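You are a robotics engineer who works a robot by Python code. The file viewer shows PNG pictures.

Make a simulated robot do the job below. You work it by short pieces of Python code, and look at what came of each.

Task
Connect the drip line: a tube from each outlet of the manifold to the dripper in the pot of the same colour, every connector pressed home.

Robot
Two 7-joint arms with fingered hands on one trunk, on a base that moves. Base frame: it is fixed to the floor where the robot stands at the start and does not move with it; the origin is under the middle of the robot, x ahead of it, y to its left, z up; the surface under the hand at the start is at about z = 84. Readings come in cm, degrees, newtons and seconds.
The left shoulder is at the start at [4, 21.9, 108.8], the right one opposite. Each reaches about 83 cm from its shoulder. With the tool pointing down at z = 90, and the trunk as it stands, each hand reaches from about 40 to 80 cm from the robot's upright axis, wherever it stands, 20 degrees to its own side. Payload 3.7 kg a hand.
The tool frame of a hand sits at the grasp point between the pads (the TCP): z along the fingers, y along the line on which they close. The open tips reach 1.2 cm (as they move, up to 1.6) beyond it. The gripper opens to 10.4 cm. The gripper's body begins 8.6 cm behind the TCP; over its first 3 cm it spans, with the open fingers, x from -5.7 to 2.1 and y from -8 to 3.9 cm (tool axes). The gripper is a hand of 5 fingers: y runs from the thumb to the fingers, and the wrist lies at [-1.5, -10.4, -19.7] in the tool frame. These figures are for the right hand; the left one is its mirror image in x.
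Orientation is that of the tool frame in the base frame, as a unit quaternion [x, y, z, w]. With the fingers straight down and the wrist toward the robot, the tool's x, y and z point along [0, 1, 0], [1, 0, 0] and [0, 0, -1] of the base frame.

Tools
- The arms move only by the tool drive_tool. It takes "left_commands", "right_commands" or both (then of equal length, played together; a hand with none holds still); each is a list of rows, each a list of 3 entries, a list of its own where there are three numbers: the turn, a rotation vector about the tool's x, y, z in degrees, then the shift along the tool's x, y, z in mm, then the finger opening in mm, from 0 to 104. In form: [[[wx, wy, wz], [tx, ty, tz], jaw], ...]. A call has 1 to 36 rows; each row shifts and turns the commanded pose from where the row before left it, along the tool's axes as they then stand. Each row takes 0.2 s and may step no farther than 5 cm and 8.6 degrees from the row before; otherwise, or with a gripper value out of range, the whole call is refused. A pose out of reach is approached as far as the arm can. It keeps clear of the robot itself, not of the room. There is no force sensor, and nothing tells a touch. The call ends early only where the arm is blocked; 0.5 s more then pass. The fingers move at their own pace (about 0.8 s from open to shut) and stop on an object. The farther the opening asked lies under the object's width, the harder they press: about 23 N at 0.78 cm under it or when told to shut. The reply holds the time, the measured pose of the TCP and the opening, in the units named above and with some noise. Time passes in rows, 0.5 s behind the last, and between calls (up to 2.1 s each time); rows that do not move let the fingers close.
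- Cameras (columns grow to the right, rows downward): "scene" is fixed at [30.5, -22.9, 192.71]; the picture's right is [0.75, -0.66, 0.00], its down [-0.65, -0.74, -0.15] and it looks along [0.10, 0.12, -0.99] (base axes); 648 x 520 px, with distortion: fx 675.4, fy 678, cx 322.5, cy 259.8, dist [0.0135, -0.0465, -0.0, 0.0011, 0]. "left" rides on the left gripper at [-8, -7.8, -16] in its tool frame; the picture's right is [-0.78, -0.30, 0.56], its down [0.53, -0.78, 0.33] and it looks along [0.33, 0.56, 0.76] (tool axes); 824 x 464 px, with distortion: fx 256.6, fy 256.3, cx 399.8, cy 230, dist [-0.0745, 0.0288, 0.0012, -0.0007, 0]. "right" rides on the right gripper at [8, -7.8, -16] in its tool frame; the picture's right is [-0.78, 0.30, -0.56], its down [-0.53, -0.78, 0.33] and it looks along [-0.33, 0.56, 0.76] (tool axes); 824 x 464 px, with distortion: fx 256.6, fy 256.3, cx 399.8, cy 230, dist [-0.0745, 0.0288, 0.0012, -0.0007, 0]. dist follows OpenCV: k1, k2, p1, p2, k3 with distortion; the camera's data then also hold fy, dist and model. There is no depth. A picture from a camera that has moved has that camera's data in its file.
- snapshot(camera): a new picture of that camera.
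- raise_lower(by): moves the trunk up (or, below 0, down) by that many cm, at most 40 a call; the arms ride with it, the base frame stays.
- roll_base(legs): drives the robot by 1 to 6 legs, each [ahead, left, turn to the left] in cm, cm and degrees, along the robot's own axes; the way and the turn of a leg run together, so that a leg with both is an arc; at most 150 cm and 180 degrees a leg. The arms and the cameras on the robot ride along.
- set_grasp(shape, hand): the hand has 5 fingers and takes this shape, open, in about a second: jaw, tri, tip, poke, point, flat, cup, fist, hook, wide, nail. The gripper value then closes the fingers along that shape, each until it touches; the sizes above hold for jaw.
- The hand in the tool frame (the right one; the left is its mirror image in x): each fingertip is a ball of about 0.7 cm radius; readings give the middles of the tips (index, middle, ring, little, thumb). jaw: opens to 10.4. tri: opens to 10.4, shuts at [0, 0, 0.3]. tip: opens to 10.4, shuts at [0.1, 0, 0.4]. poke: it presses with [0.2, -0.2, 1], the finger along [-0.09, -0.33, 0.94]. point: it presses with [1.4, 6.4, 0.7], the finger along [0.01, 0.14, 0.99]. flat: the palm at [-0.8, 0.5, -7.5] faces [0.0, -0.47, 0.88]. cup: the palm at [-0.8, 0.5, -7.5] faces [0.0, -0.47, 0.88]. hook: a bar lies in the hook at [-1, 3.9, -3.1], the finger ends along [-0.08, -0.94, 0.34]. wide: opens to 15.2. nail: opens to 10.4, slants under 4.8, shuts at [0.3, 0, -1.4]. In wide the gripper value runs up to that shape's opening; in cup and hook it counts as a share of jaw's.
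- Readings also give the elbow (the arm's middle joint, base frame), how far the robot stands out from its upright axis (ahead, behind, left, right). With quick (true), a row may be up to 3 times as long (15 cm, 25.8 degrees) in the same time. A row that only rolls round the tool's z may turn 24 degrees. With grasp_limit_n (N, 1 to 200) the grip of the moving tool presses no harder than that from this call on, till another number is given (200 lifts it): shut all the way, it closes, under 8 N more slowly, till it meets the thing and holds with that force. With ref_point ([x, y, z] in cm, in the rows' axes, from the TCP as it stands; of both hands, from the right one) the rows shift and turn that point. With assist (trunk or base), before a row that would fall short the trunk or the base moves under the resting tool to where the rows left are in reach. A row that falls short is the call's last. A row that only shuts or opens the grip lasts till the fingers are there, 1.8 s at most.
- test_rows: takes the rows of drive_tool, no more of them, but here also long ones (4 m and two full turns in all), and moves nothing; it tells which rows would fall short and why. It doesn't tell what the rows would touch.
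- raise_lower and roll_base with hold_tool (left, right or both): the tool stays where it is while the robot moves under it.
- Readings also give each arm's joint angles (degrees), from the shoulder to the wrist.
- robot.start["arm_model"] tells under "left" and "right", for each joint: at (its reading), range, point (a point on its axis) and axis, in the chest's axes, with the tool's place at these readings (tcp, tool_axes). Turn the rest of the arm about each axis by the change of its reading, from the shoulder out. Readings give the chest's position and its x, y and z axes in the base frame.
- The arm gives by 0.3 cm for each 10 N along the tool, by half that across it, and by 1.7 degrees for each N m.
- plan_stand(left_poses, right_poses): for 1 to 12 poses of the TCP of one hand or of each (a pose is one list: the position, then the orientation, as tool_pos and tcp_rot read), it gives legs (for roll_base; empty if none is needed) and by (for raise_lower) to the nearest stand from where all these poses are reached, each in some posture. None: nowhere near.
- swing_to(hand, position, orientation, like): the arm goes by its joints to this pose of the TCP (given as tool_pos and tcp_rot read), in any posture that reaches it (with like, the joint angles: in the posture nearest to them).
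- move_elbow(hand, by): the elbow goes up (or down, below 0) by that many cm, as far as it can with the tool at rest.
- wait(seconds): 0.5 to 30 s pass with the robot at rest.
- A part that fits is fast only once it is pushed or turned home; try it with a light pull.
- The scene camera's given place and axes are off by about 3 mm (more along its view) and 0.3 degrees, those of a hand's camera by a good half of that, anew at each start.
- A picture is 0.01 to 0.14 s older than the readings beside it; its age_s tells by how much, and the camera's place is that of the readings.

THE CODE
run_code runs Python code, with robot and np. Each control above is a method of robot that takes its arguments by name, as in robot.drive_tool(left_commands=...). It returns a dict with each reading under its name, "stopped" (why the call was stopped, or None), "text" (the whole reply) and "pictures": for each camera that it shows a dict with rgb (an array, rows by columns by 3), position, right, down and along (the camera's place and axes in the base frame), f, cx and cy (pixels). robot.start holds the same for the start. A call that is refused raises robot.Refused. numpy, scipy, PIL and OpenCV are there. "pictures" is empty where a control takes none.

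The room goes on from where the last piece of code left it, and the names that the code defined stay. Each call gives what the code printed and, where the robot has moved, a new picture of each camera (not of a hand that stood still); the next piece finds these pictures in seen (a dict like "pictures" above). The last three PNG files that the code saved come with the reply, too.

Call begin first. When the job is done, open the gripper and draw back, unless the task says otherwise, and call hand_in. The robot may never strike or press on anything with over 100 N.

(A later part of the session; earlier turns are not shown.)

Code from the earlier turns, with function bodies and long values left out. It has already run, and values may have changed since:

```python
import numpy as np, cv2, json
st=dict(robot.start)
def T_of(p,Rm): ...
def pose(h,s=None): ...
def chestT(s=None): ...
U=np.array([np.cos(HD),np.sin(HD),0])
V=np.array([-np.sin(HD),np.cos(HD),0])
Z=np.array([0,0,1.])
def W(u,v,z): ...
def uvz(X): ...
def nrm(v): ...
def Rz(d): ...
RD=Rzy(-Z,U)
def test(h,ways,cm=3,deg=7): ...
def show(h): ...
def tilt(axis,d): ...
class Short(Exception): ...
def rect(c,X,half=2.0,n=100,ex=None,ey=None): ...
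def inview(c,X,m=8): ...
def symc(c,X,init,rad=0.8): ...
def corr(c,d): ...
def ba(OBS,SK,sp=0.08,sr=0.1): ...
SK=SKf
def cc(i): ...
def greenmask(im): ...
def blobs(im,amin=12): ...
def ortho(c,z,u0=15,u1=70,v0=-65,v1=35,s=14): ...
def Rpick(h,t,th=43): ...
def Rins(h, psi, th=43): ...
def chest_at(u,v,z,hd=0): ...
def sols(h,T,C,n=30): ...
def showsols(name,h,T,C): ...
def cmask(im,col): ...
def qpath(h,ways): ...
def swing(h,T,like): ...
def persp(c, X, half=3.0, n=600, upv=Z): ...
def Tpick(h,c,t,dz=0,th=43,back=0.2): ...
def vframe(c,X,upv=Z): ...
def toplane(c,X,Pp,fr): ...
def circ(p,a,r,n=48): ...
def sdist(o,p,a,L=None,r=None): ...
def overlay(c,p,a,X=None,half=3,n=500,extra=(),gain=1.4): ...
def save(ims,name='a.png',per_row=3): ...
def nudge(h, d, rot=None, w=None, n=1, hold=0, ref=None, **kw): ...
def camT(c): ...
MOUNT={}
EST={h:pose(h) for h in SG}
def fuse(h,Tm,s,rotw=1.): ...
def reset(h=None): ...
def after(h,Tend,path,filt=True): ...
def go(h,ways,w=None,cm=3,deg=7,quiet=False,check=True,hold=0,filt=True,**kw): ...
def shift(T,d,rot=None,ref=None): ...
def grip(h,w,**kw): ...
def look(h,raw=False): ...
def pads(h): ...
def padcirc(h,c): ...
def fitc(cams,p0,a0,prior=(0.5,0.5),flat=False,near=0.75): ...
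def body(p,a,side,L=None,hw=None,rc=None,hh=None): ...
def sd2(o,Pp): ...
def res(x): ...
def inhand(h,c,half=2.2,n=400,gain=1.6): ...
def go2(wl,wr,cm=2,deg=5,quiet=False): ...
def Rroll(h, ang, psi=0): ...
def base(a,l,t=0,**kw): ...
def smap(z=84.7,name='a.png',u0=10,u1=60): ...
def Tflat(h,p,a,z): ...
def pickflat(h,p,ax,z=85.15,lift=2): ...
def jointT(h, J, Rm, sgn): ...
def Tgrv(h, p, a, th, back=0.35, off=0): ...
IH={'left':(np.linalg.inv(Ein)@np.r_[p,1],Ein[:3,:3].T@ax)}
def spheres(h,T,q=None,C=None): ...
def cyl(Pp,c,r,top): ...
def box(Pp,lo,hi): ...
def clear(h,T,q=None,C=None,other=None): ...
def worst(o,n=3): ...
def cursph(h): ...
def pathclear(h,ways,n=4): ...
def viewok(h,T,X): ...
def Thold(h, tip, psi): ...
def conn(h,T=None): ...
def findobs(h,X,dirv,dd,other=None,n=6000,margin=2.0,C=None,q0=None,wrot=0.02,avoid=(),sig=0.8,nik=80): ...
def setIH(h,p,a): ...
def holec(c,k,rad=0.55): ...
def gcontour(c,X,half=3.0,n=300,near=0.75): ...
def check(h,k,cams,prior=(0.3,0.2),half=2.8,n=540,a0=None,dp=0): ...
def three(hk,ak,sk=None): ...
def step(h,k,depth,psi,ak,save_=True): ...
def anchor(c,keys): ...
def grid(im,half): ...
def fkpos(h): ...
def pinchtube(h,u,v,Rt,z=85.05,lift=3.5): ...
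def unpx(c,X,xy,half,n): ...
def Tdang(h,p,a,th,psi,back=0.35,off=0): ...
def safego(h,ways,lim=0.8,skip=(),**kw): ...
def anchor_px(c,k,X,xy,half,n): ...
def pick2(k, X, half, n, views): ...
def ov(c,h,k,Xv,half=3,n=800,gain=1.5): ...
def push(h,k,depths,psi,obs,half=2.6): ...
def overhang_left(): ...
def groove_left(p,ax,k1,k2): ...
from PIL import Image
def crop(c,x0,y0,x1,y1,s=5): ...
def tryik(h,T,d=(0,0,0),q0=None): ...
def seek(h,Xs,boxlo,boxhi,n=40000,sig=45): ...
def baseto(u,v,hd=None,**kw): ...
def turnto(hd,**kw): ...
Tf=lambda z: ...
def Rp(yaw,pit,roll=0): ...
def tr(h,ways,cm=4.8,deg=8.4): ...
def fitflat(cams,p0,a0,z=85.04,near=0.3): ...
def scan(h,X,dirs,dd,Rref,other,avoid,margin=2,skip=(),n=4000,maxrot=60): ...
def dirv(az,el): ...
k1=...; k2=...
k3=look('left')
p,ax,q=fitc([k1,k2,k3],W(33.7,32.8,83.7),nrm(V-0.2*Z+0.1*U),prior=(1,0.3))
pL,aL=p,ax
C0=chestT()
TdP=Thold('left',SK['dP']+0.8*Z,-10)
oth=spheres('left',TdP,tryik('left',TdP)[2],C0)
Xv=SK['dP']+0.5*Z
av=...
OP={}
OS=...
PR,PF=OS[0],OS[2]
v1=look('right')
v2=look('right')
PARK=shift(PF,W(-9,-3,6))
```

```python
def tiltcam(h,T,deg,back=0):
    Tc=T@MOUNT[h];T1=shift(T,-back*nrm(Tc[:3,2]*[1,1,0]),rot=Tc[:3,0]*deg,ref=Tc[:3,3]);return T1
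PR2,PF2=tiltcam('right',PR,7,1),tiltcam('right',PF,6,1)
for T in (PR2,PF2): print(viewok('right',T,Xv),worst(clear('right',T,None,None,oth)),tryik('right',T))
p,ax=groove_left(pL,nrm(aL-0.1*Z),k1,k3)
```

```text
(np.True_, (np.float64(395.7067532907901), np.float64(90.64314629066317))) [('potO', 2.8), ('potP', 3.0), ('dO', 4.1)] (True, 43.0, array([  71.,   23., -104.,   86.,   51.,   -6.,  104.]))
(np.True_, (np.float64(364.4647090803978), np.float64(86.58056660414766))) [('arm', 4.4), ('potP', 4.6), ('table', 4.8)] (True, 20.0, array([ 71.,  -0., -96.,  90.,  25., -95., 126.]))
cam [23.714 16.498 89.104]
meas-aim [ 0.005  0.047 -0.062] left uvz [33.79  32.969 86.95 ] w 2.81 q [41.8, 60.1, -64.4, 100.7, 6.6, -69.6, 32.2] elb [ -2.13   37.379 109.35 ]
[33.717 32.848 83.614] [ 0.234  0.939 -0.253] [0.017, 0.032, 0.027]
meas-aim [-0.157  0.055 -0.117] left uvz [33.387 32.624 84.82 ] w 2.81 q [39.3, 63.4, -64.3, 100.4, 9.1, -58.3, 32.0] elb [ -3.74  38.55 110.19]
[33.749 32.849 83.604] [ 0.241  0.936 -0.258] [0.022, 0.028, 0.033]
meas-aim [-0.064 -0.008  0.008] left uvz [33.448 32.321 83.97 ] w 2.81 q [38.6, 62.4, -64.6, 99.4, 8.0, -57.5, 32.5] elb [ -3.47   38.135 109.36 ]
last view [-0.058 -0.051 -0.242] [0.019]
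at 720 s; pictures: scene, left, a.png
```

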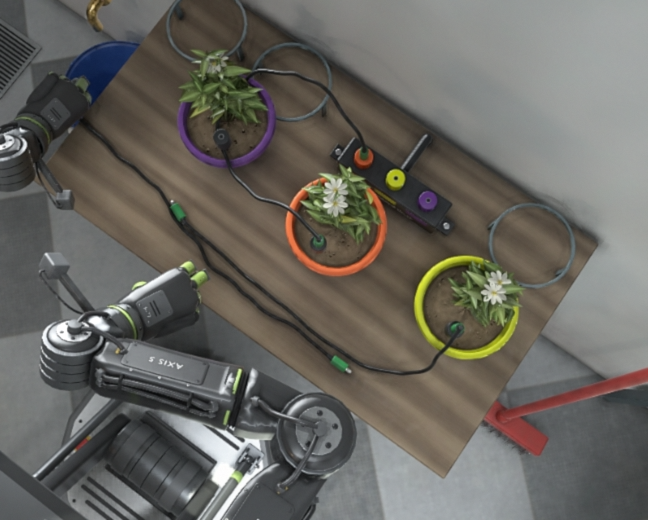

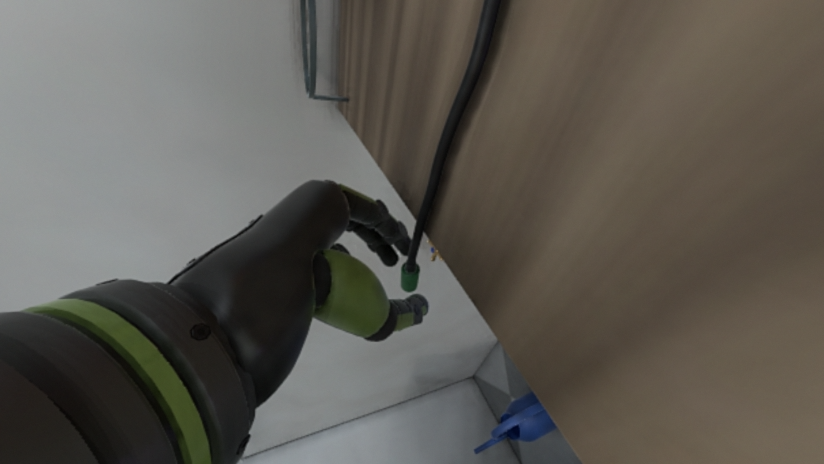

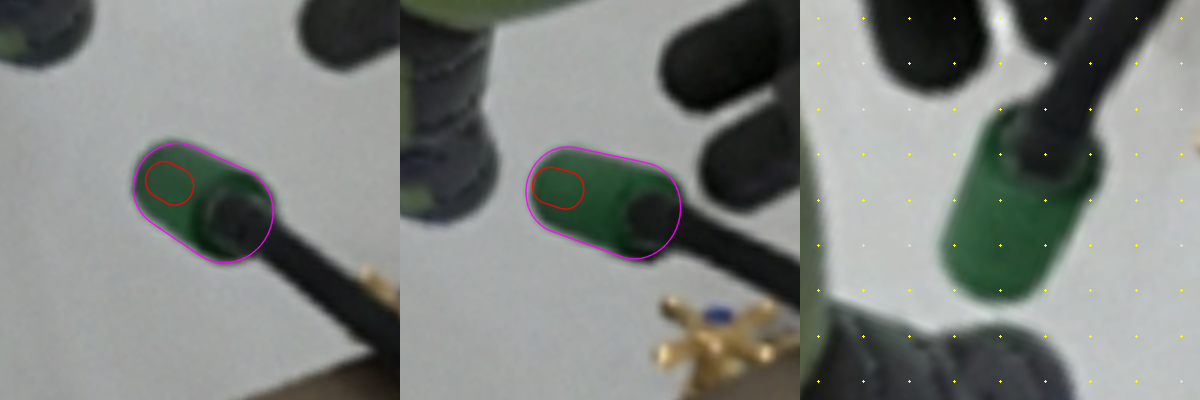

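```python
p=p+W(-0.05,-0.05,-0.22)
go('left',Tgrv('left',p,ax,35),cm=0.5)
k5=look('left');p5,a5,q=fitc([k5],p,ax,prior=(0.1,0.05));print('last view',uvz(p5-p),q)
save([overlay(k5,p,ax,n=400),inhand('left',k5)])
```

```text
meas-aim [ 0.053 -0.107  0.038] left uvz [33.515 32.171 83.78 ] w 2.81 q [38.3, 62.4, -64.5, 99.2, 7.9, -56.9, 32.9] elb [ -3.47   38.135 109.36 ]
last view [0.017 0.058 0.122] [0.013]
at 720 s; pictures: scene, a.png
```

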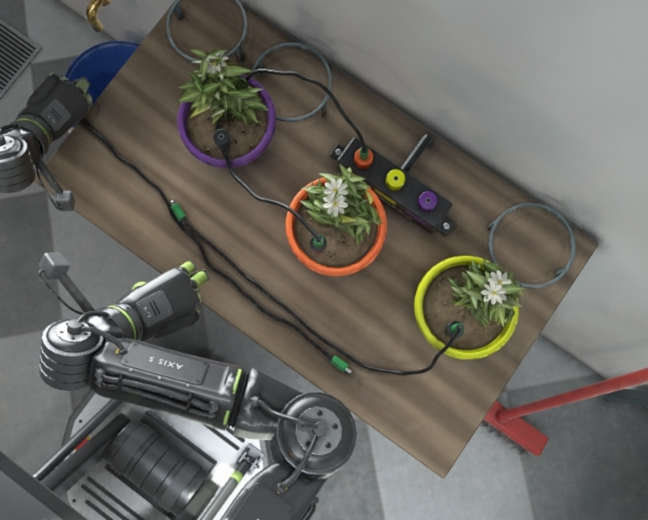

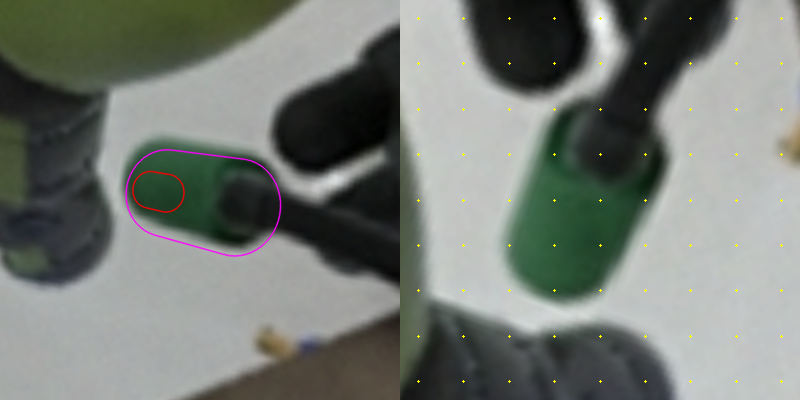

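```python
p=p+W(0.01,0.04,0.09)
go('left',Tgrv('left',p,ax,35),cm=0.5,quiet=True,check=False)
grip('left',18);grip('left',0,grasp_limit_n=10);setIH('left',p,ax)
f=st['left_fingertips'];print(f)
ims=[inhand('left',look('left'))]
Tc=EST['left']
ways=[shift(Tc,W(0,-1,5)),T_of(W(32,25,95),Rroll('left',-20)),T_of(W(33,16,102),Rroll('left',10)),Thold('left',SK['dP']+W(-3,3,3.5),-10),Thold('left',SK['dP']+1.3*Z,-10)]
print(pathclear('left',ways,6))
if 0.6<f[0][1]<1.4 and 0.6<f[1][1]<1.4 and st['left_width']>0.45:
    go('left',ways,cm=2.5)
    print(st['left_fingertips']);c3=look('left');ims.append(inhand('left',c3))
    go('right',PF2,quiet=True);v1=look('right')
    go('right',PR2,quiet=True);v2=look('right');s_=look('scene')
    save([ov(v1,'left','dP',Xv+0.5*Z),ov(v2,'left','dP',Xv+0.5*Z)],'b.png');save(ims+[ov(c3,'left','dP',Xv,n=400),ov(s_,'left','dP',Xv,n=400)],per_row=4)
else: save(ims)
```

```text
left width 1.96 tips [-0.88, 1.59, 0.42] [0.01, -1.75, 0.28]
left width 0.71 tips [-0.84, 0.91, 0.35] [-0.02, -1.17, 0.31]
IH (array([0.22 , 0.087, 0.643]), array([ 0.574, -0.001,  0.819])) theta 35.01324855994616
[[-0.84, 0.91, 0.35], [0.85, 1.06, 0.46], [2.42, -0.63, -5.93], [3.55, -0.75, -6.61], [-0.02, -1.17, 0.31]]
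(True, [('plP', -3.3), ('table', 1.7), ('dP', 2.6), ('potP', 6.1), ('arm', 6.5), ('plO', 13.4)], array([ 53.,  38., -43.,  98.,  50., -65.,  64.]))
meas-aim [-0.053  0.016 -0.028] left uvz [ 41.301   2.138 102.55 ] w 0.71 q [53.4, 39.0, -44.1, 98.2, 51.1, -64.6, 64.3] elb [  6.827  29.666 107.97 ]
[[-0.9, 0.8, 0.41], [0.96, 1.04, 0.41], [2.56, -0.4, -6.66], [3.66, -0.59, -7.04], [-0.02, -1.17, 0.31]]
at 734 s; pictures: scene, right, left, b.png, a.png
```

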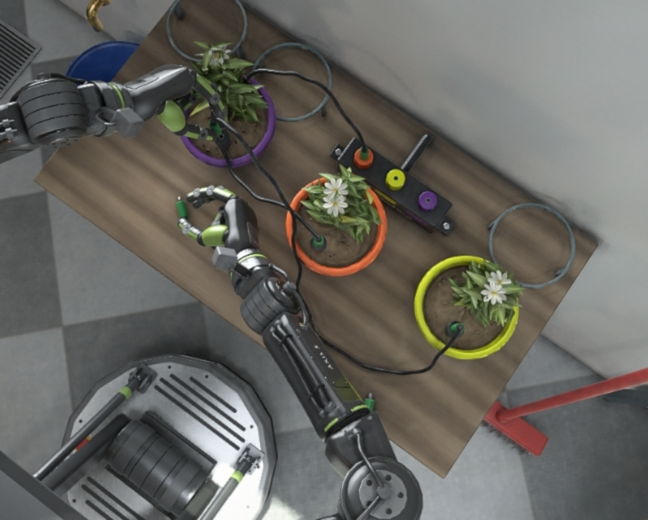

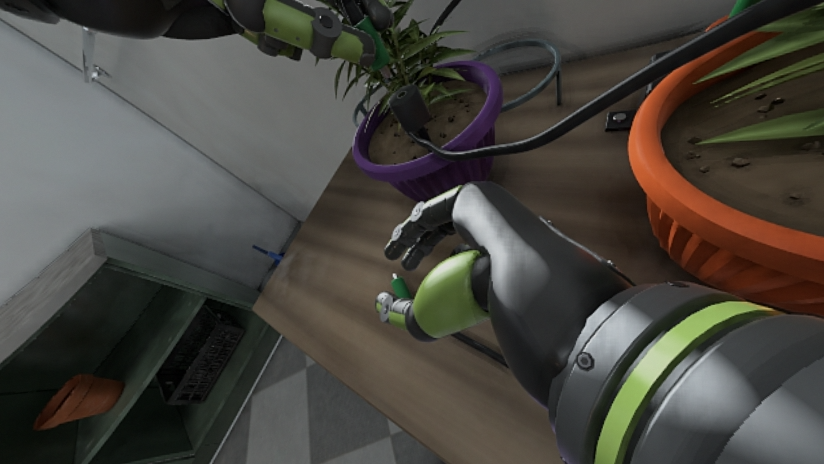

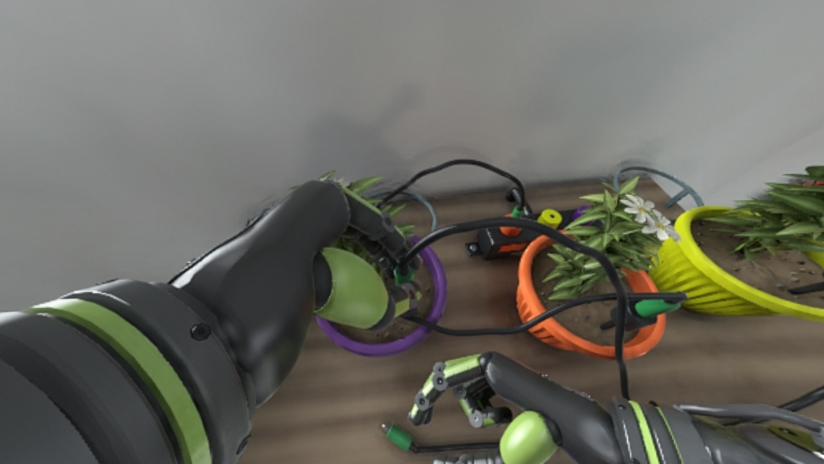

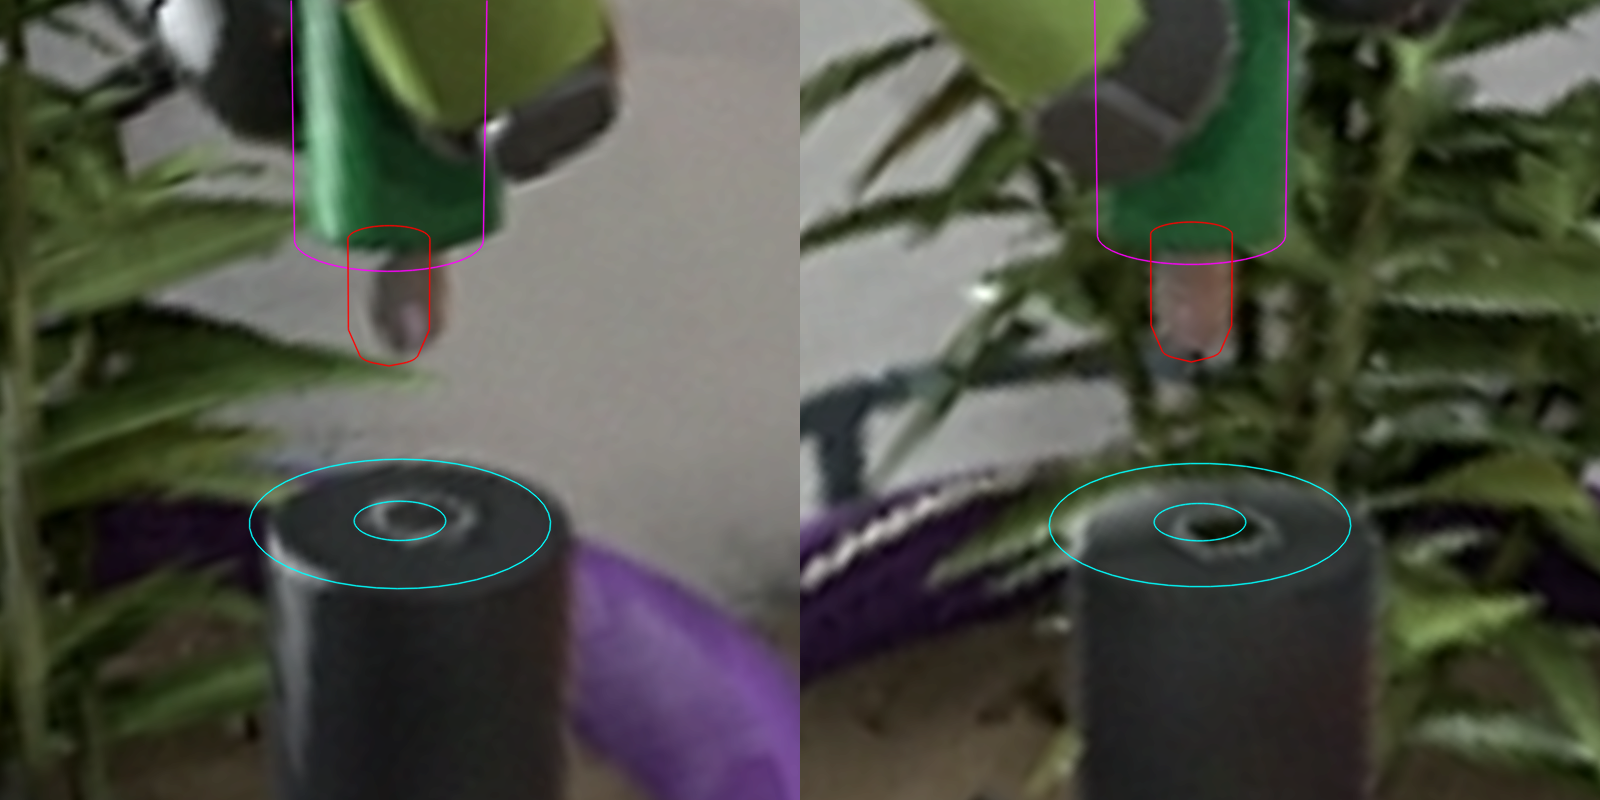

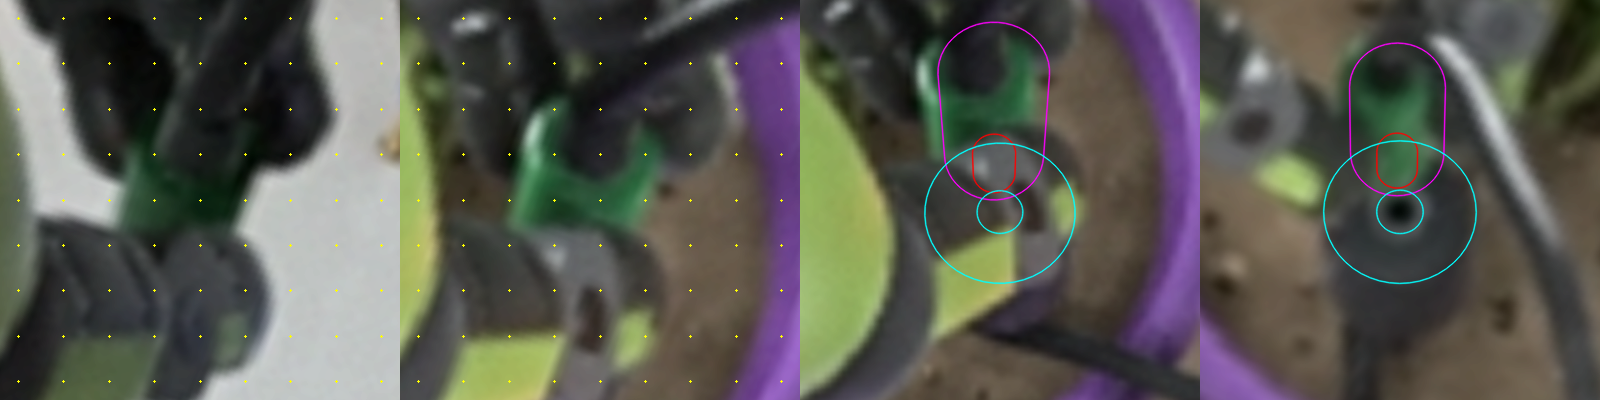

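```python
Xw=Xv+0.5*Z
p_,a_=pick2('dP',Xw,3,800,[(v1,(419,519),(409,355),(400,10)),(v2,(426,531),(396,358),(404,30))])
setIH('left',p_,a_)
go('left',Thold('left',SK['dP']+0.45*Z,-10),cm=0.6)
v2=look('right')
go('right',PF2,quiet=True);v1=look('right')
print(st['left_fingertips'])
save([ov(v1,'left','dP',Xw),ov(v2,'left','dP',Xw)],'b.png')
```

```text
tip-socket [-0.198  0.129  1.437] axis [-0.051 -0.014 -0.999] [0. 0.]
IH (array([0.211, 0.02 , 0.467]), array([ 0.567, -0.053,  0.822])) theta 34.570124037669004
meas-aim [-0.13   0.018  0.002] left uvz [ 41.28    2.051 101.58 ] w 0.64 q [51.1, 39.2, -44.4, 99.9, 46.5, -62.0, 65.8] elb [  6.66   29.913 106.94 ]
[[-0.9, 0.8, 0.41], [0.87, 1.07, 0.32], [2.56, -0.4, -6.66], [3.66, -0.59, -7.04], [-0.05, -1.16, 0.28]]
at 741 s; pictures: scene, right, left, b.png
```

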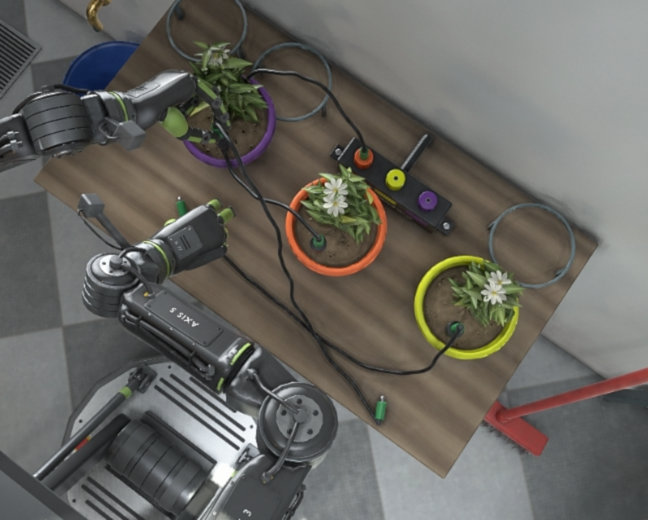

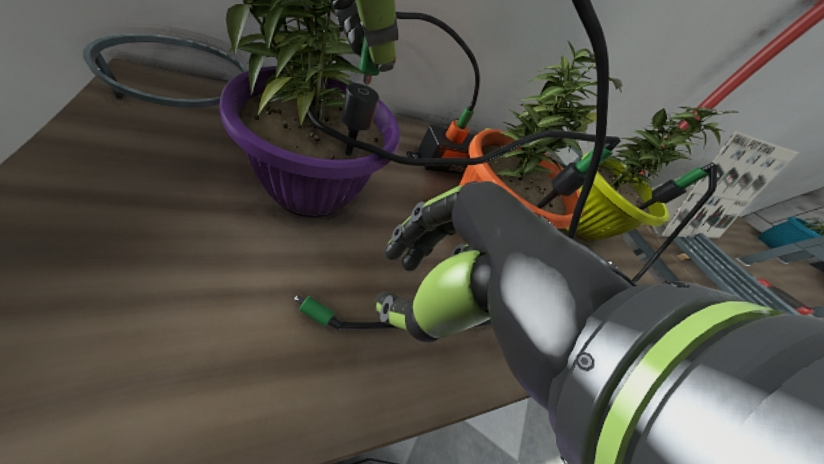

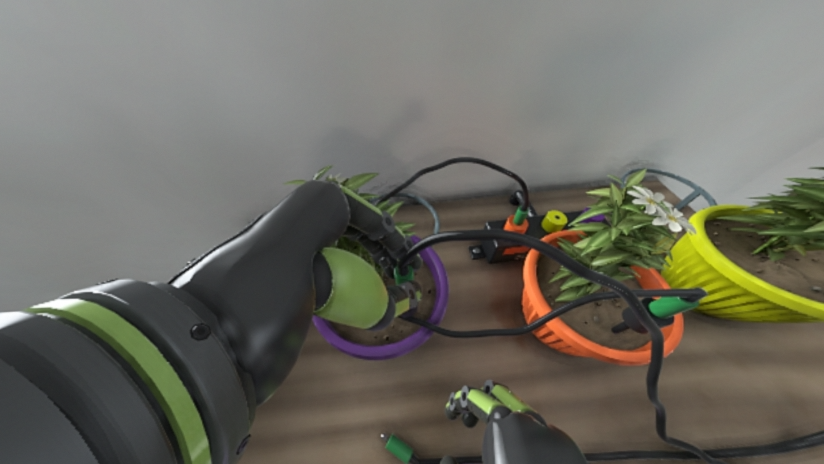

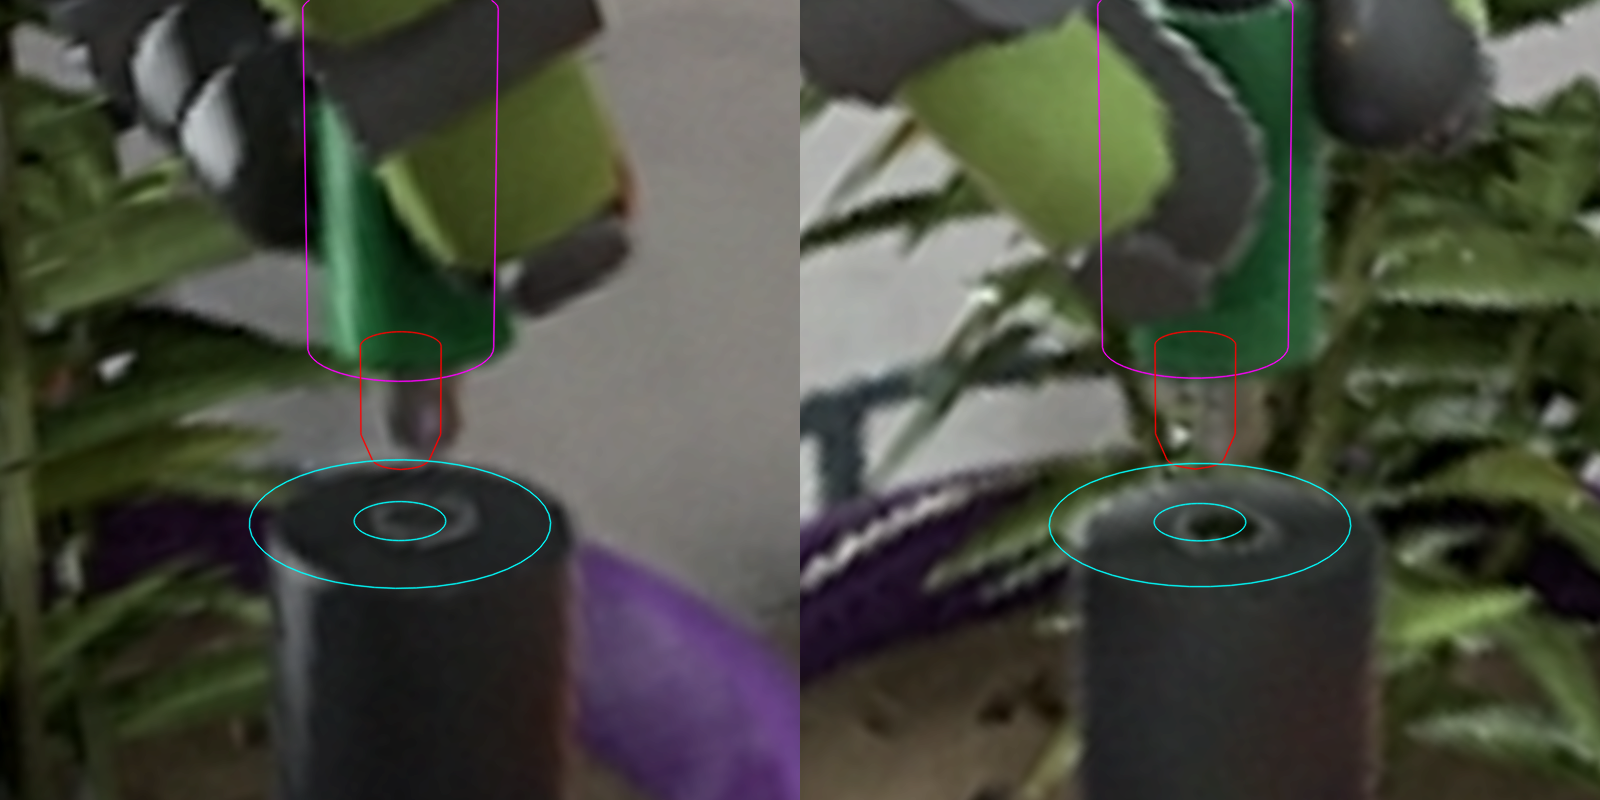

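```python
p_,a_=pick2('dP',Xw,3,800,[(v1,(421,519),(424,455),(414,100)),(v2,(426,531),(431,465),(421,20))])
setIH('left',p_,a_)
go('left',Thold('left',SK['dP']+0.3*Z,-10),cm=0.5,quiet=True,check=False)
push('left','dP',[0.0,0.4],-10,v1)
e=uvz(pose('left')[:3,3]-EST['left'][:3,3])
if e[2]<0.3:
    im0=np.array(Image.open('a.png'))
    grip('left',0,grasp_limit_n=18)
    push('left','dP',[0.9,1.4,1.75,2.05],-10,v1)
    Image.fromarray(im0).save('b.png')
```

```text
tip-socket [ 0.022 -0.025  0.535] axis [ 0.003 -0.031 -1.   ] [0.01 0.01]
IH (array([0.19 , 0.09 , 0.386]), array([ 0.541, -0.054,  0.839])) theta 32.82311128003957
aim 0.00 give [-0.   -0.11  0.13] cam give 0.03 hand depth -0.08 fk [ 41.23   2.01 101.26] [-0.9, 0.8, 0.41] [0.81, 0.96, 0.38] [-0.05, -1.16, 0.28]
aim 0.40 give [0.04 0.01 0.31] cam give 0.15 hand depth 0.17 fk [ 41.25   2.02 101.06] [-0.9, 0.8, 0.41] [0.88, 1.03, 0.32] [-0.07, -1.06, 0.34]
at 747 s; pictures: scene, left, a.png
```

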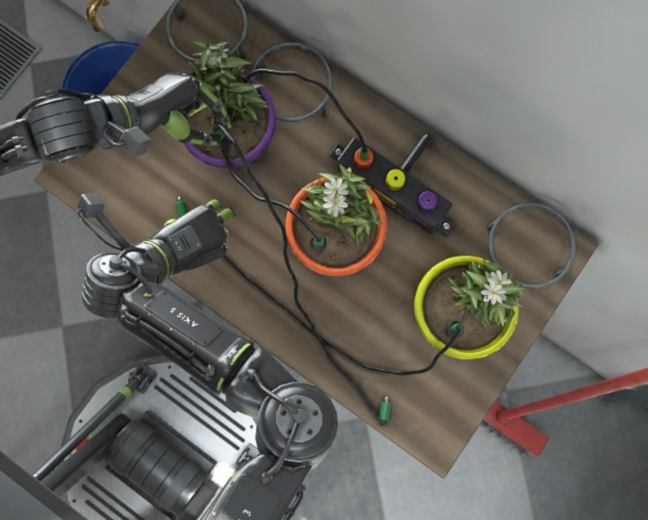

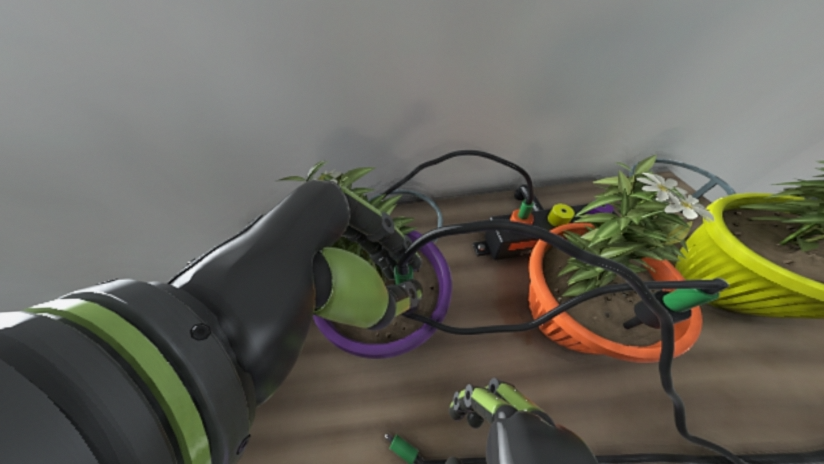

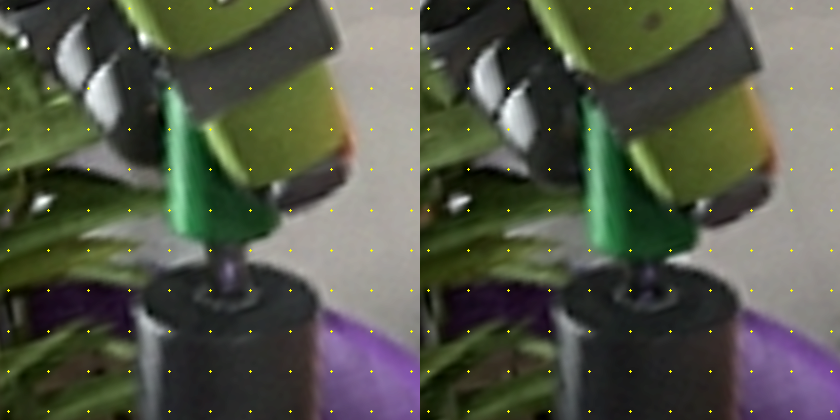

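```python
push('left','dP',[0.7],-10,v1)
grip('left',0,grasp_limit_n=17)
push('left','dP',[1.1,1.5,1.85,2.15],-10,v1)
```

```text
aim 0.70 give [-0.01 -0.02  0.38] cam give 0.40 hand depth 0.31 fk [ 41.23   2.02 100.92] [-0.9, 0.8, 0.41] [0.88, 1.03, 0.32] [-0.07, -1.06, 0.34]
left width 0.61 tips [-0.9, 0.8, 0.41] [-0.16, -1.06, 0.3]
aim 1.10 give [ 0.   -0.04  0.55] cam give 0.54 hand depth 0.55 fk [ 41.32   2.08 100.65] [-0.9, 0.8, 0.41] [1.06, 1.0, 0.28] [-0.09, -0.96, 0.17]
aim 1.50 give [-0.09 -0.03  0.73] cam give 0.80 hand depth 0.73 fk [ 41.24   2.13 100.33] [-0.9, 0.8, 0.41] [0.83, 1.1, 0.33] [-0.09, -0.96, 0.17]
aim 1.85 give [ 0.05 -0.08  0.81] cam give 0.71 hand depth 1.09 fk [41.24  2.05 99.96] [-0.94, 0.74, 0.35] [0.83, 1.1, 0.33] [-0.09, -0.96, 0.17]
aim 2.15 give [ 0.05 -0.1   1.08] cam give 0.94 hand depth 1.14 fk [41.31  2.1  99.97] [-0.94, 0.74, 0.35] [0.83, 1.1, 0.33] [-0.09, -0.96, 0.17]
at 753 s; pictures: scene, left, a.png
```

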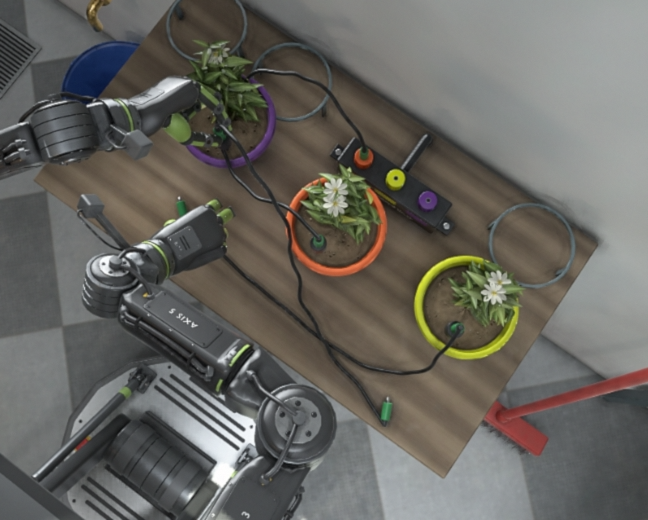

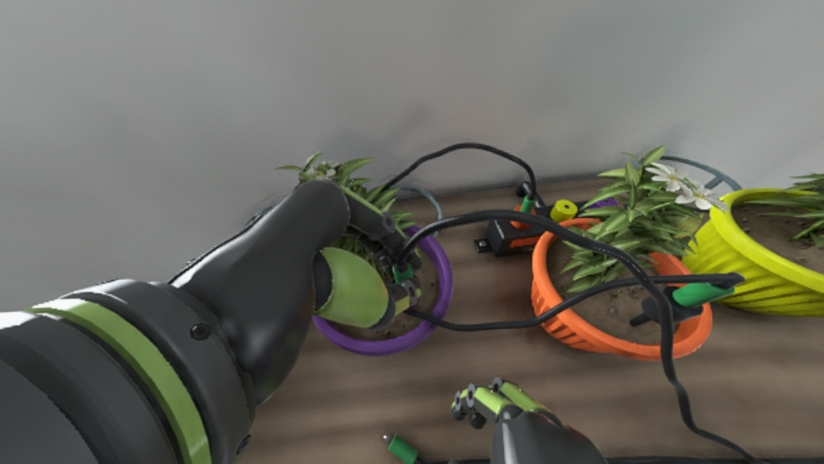

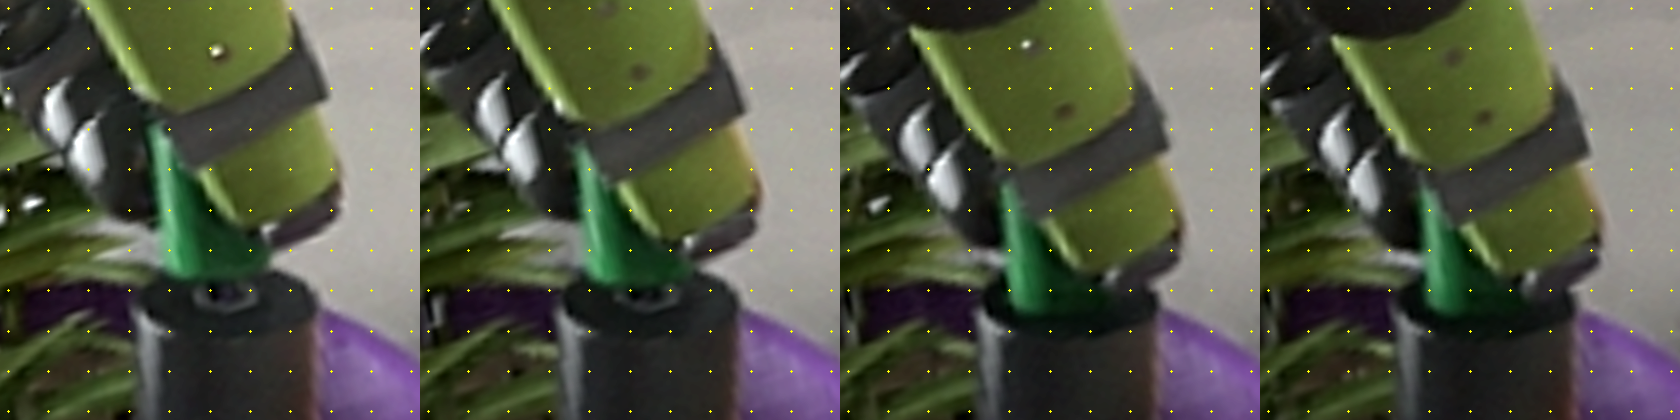

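```python
push('left','dP',[1.15,0.8,1.95,1.15],-10,v1)
grip('left',24,grasp_limit_n=200)
T0=EST['left'];side=-nrm(T0[:3,0]*[1,1,0])
go('left',[shift(T0,-3*side+1.0*Z),shift(T0,-8*side+7*Z-3*U)],cm=1.2)
w3=look('right');go('right',PR2,quiet=True);w4=look('right');s_=look('scene')
X2=SK['dP']+1.2*Z
save([overlay(c,None,None,X=X2,half=3,n=540,gain=1.7) for c in (w3,w4,s_)],'b.png')
safego('right',[shift(PR2,W(-6,-2,8)),T_of(W(17,-35,112),Rp(0,15))],skip=('plO','plY','plP'))
smap(name='c.png',u0=15,u1=60);
```

```text
aim 1.15 give [ 0.02 -0.22  0.15] cam give 0.17 hand depth 0.99 fk [ 41.16   1.84 100.15] [-0.94, 0.74, 0.35] [0.87, 1.03, 0.35] [-0.03, -0.92, 0.2]
aim 0.80 give [-0.03 -0.18 -0.14] cam give 0.02 hand depth 0.86 fk [ 41.07   1.95 100.18] [-0.94, 0.74, 0.35] [0.78, 1.06, 0.36] [-0.03, -0.92, 0.2]
aim 1.95 give [0.1  0.03 0.87] cam give 0.75 hand depth 1.14 fk [ 41.26   1.9  100.09] [-0.82, 0.59, 0.39] [0.75, 0.94, 0.38] [-0.11, -0.94, 0.2]
aim 1.15 give [ 0.08 -0.11  0.08] cam give 0.17 hand depth 1.02 fk [ 41.36   1.99 100.15] [-0.87, 0.6, 0.44] [0.81, 1.13, 0.28] [0.01, -0.98, 0.24]
left width 2.76 tips [-0.91, 1.9, 0.42] [-0.01, -2.1, 0.3]
meas-aim [-0.086 -0.166  0.093] left uvz [ 37.151   9.737 106.99 ] w 2.6 q [52.4, 54.2, -39.0, 108.7, 59.8, -65.5, 62.4] elb [  2.244  35.981 111.13 ]
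False [('potO', 3.9), ('potP', 3.9), ('dO', 5.3), ('table', 5.5)] [119.  79. -95. 143.  74. -79.  66.]
Traceback (most recent call last):
  File "code164", line 8, in <module>
    safego('right',[shift(PR2,W(-6,-2,8)),T_of(W(17,-35,112),Rp(0,15))],skip=('plO','plY','plP'))
    ~~~~~~^^^^^^^^^^^^^^^^^^^^^^^^^^^^^^^^^^^^^^^^^^^^^^^^^^^^^^^^^^^^^^^^^^^^^^^^^^^^^^^^^^^^^^^
  File "code85", line 5, in safego
    return go(h,ways,**kw)
  File "code23", line 24, in go
    if 'every row is in reach' not in t: raise Short(t)
                                         ^^^^^^^^^^^^^^
Short: right hand would fall short: row 13, 14, 15, 16, 17 (row 13: joint 4 at its end (1 is at the shoulder); short by 2.9 cm and 5.0 degrees; the last pose is in reach with the trunk moved by -10.0 cm; with assist the robot looks for a place from which the rows are in reach)
right fingertips at the last pose, as now bent (base frame): [[26.4, -28.8, 112.1], [26.9, -30.6, 112.1], [23.3, -33.1, 117.1], [23.3, -34.3, 117.8], [23.0, -30.6, 111.2]]
at 766 s; pictures: scene, right, left, a.png, b.png
```

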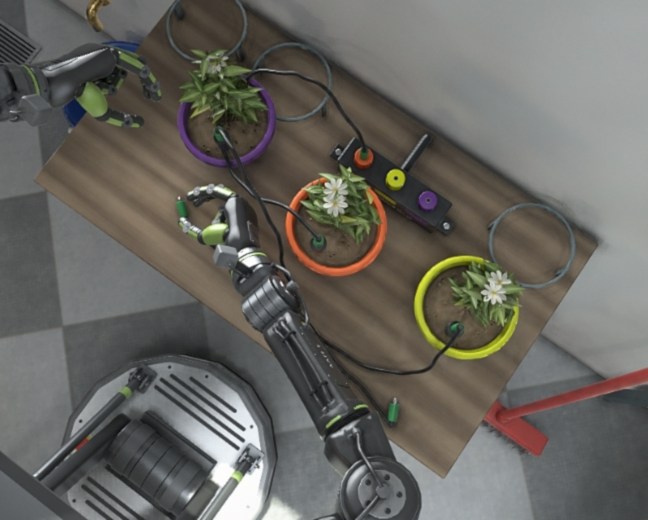

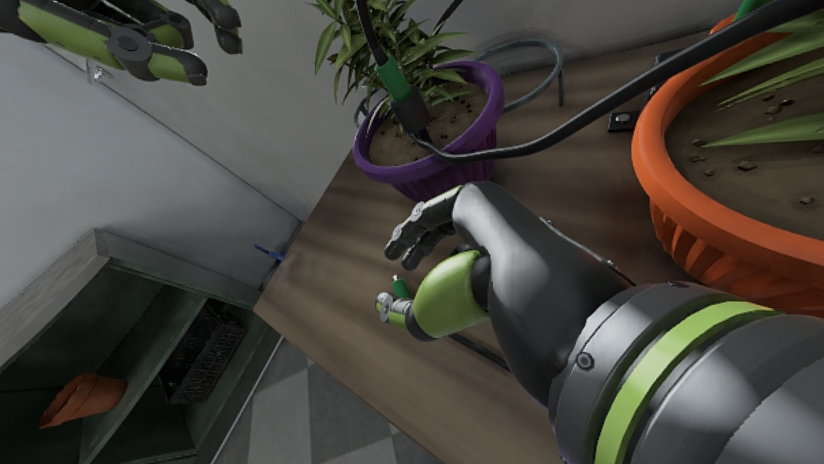

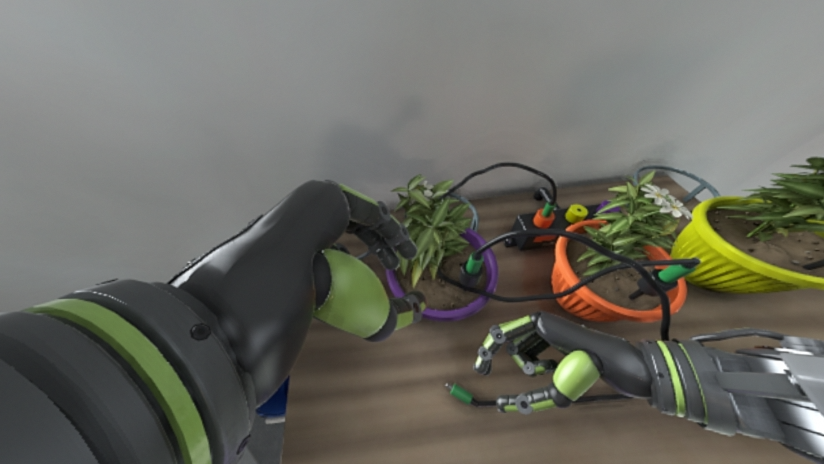

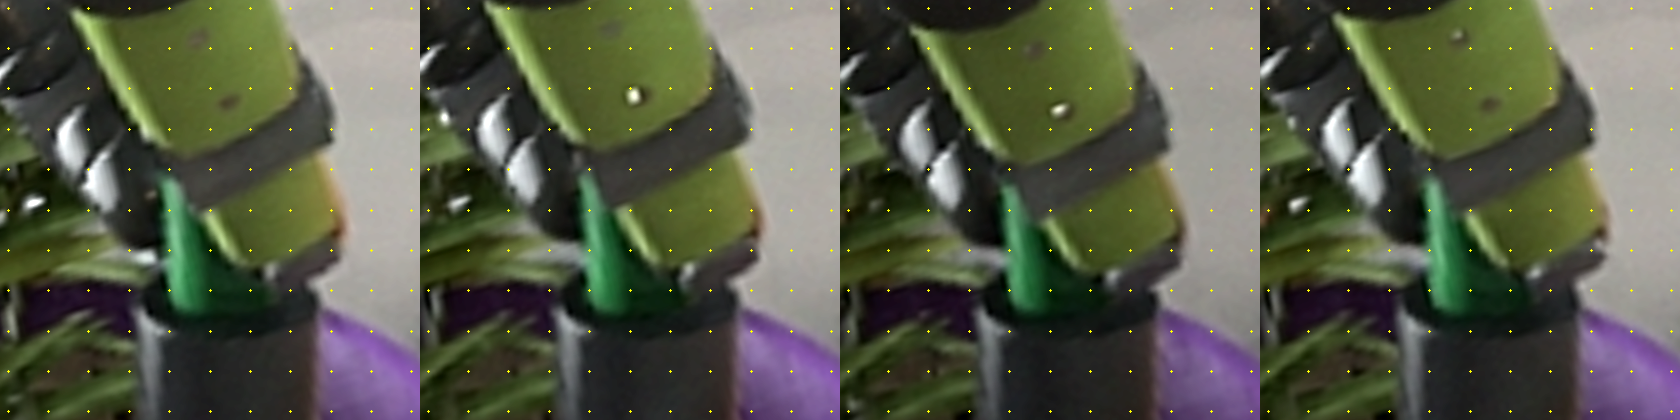

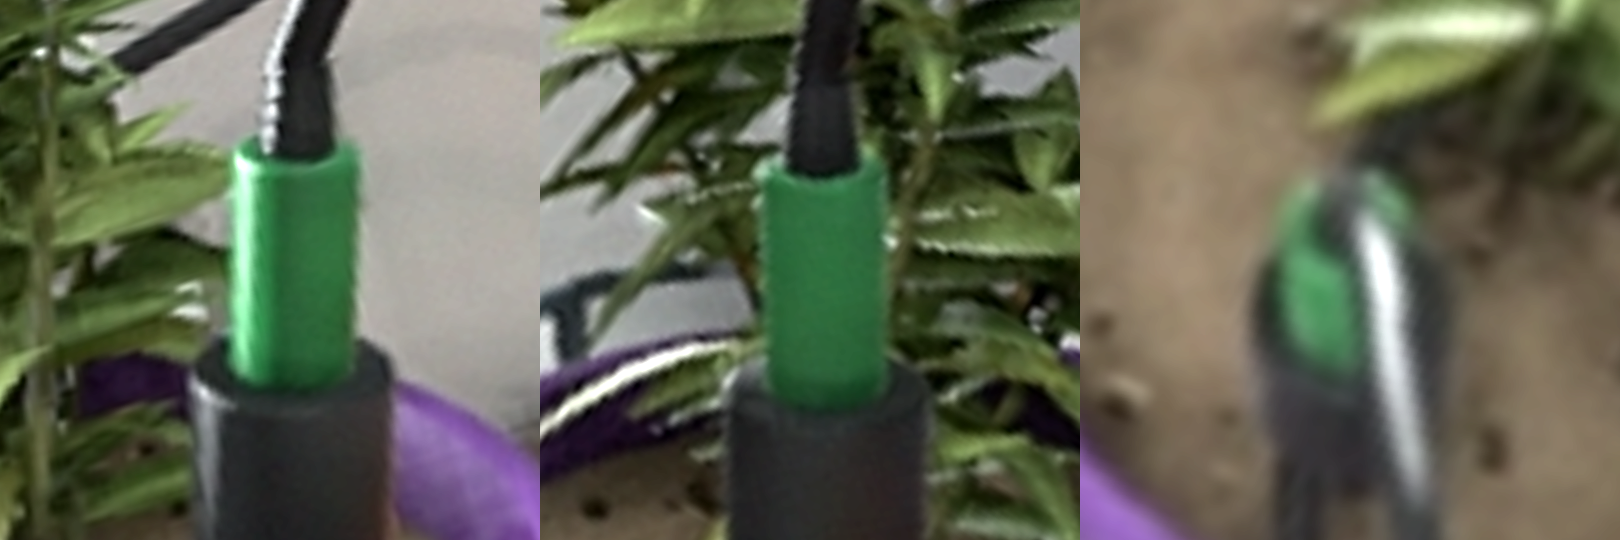

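```python
safego('right',[shift(PR2,W(-6,-2,8)),T_of(W(23,-25,110),Rroll('right',15,0)),T_of(W(25,-42,112),Rroll('right',15,0))],skip=('plO','plY','plP'))
safego('left',[T_of(W(26,18,115),Rroll('left',15,-10))],skip=('plO','plY','plP'))
baseto(-21,-25)
s_=smap(name='c.png',u0=15,u1=60);
```

```text
True [('potO', 3.9), ('potP', 3.9), ('dO', 5.3), ('table', 5.5)] [107.  85. -90. 121.  88. -66.  44.]
meas-aim [-0.004 -0.252  0.03 ] right uvz [ 24.996 -42.252 112.03 ] w 2.51 q [106.0, 84.6, -88.6, 120.4, 87.9, -66.4, 43.4] elb [ -9.297 -64.328 123.57 ]
True [('dP', 11.6), ('potP', 12.0), ('table', 22.0), ('rings', 22.1)] [ 64.  70. -33. 122.  75. -89.  58.]
meas-aim [-0.158 -0.022  0.16 ] left uvz [ 25.842  17.978 115.16 ] w 2.6 q [63.2, 70.4, -32.6, 122.3, 75.2, -89.5, 58.5] elb [ -3.32   40.074 117.96 ]
chest [-21.094 -25.104 121.87 ] [-14.81, -29.33, 13.5]
at 775 s; pictures: scene, right, left, c.png
```

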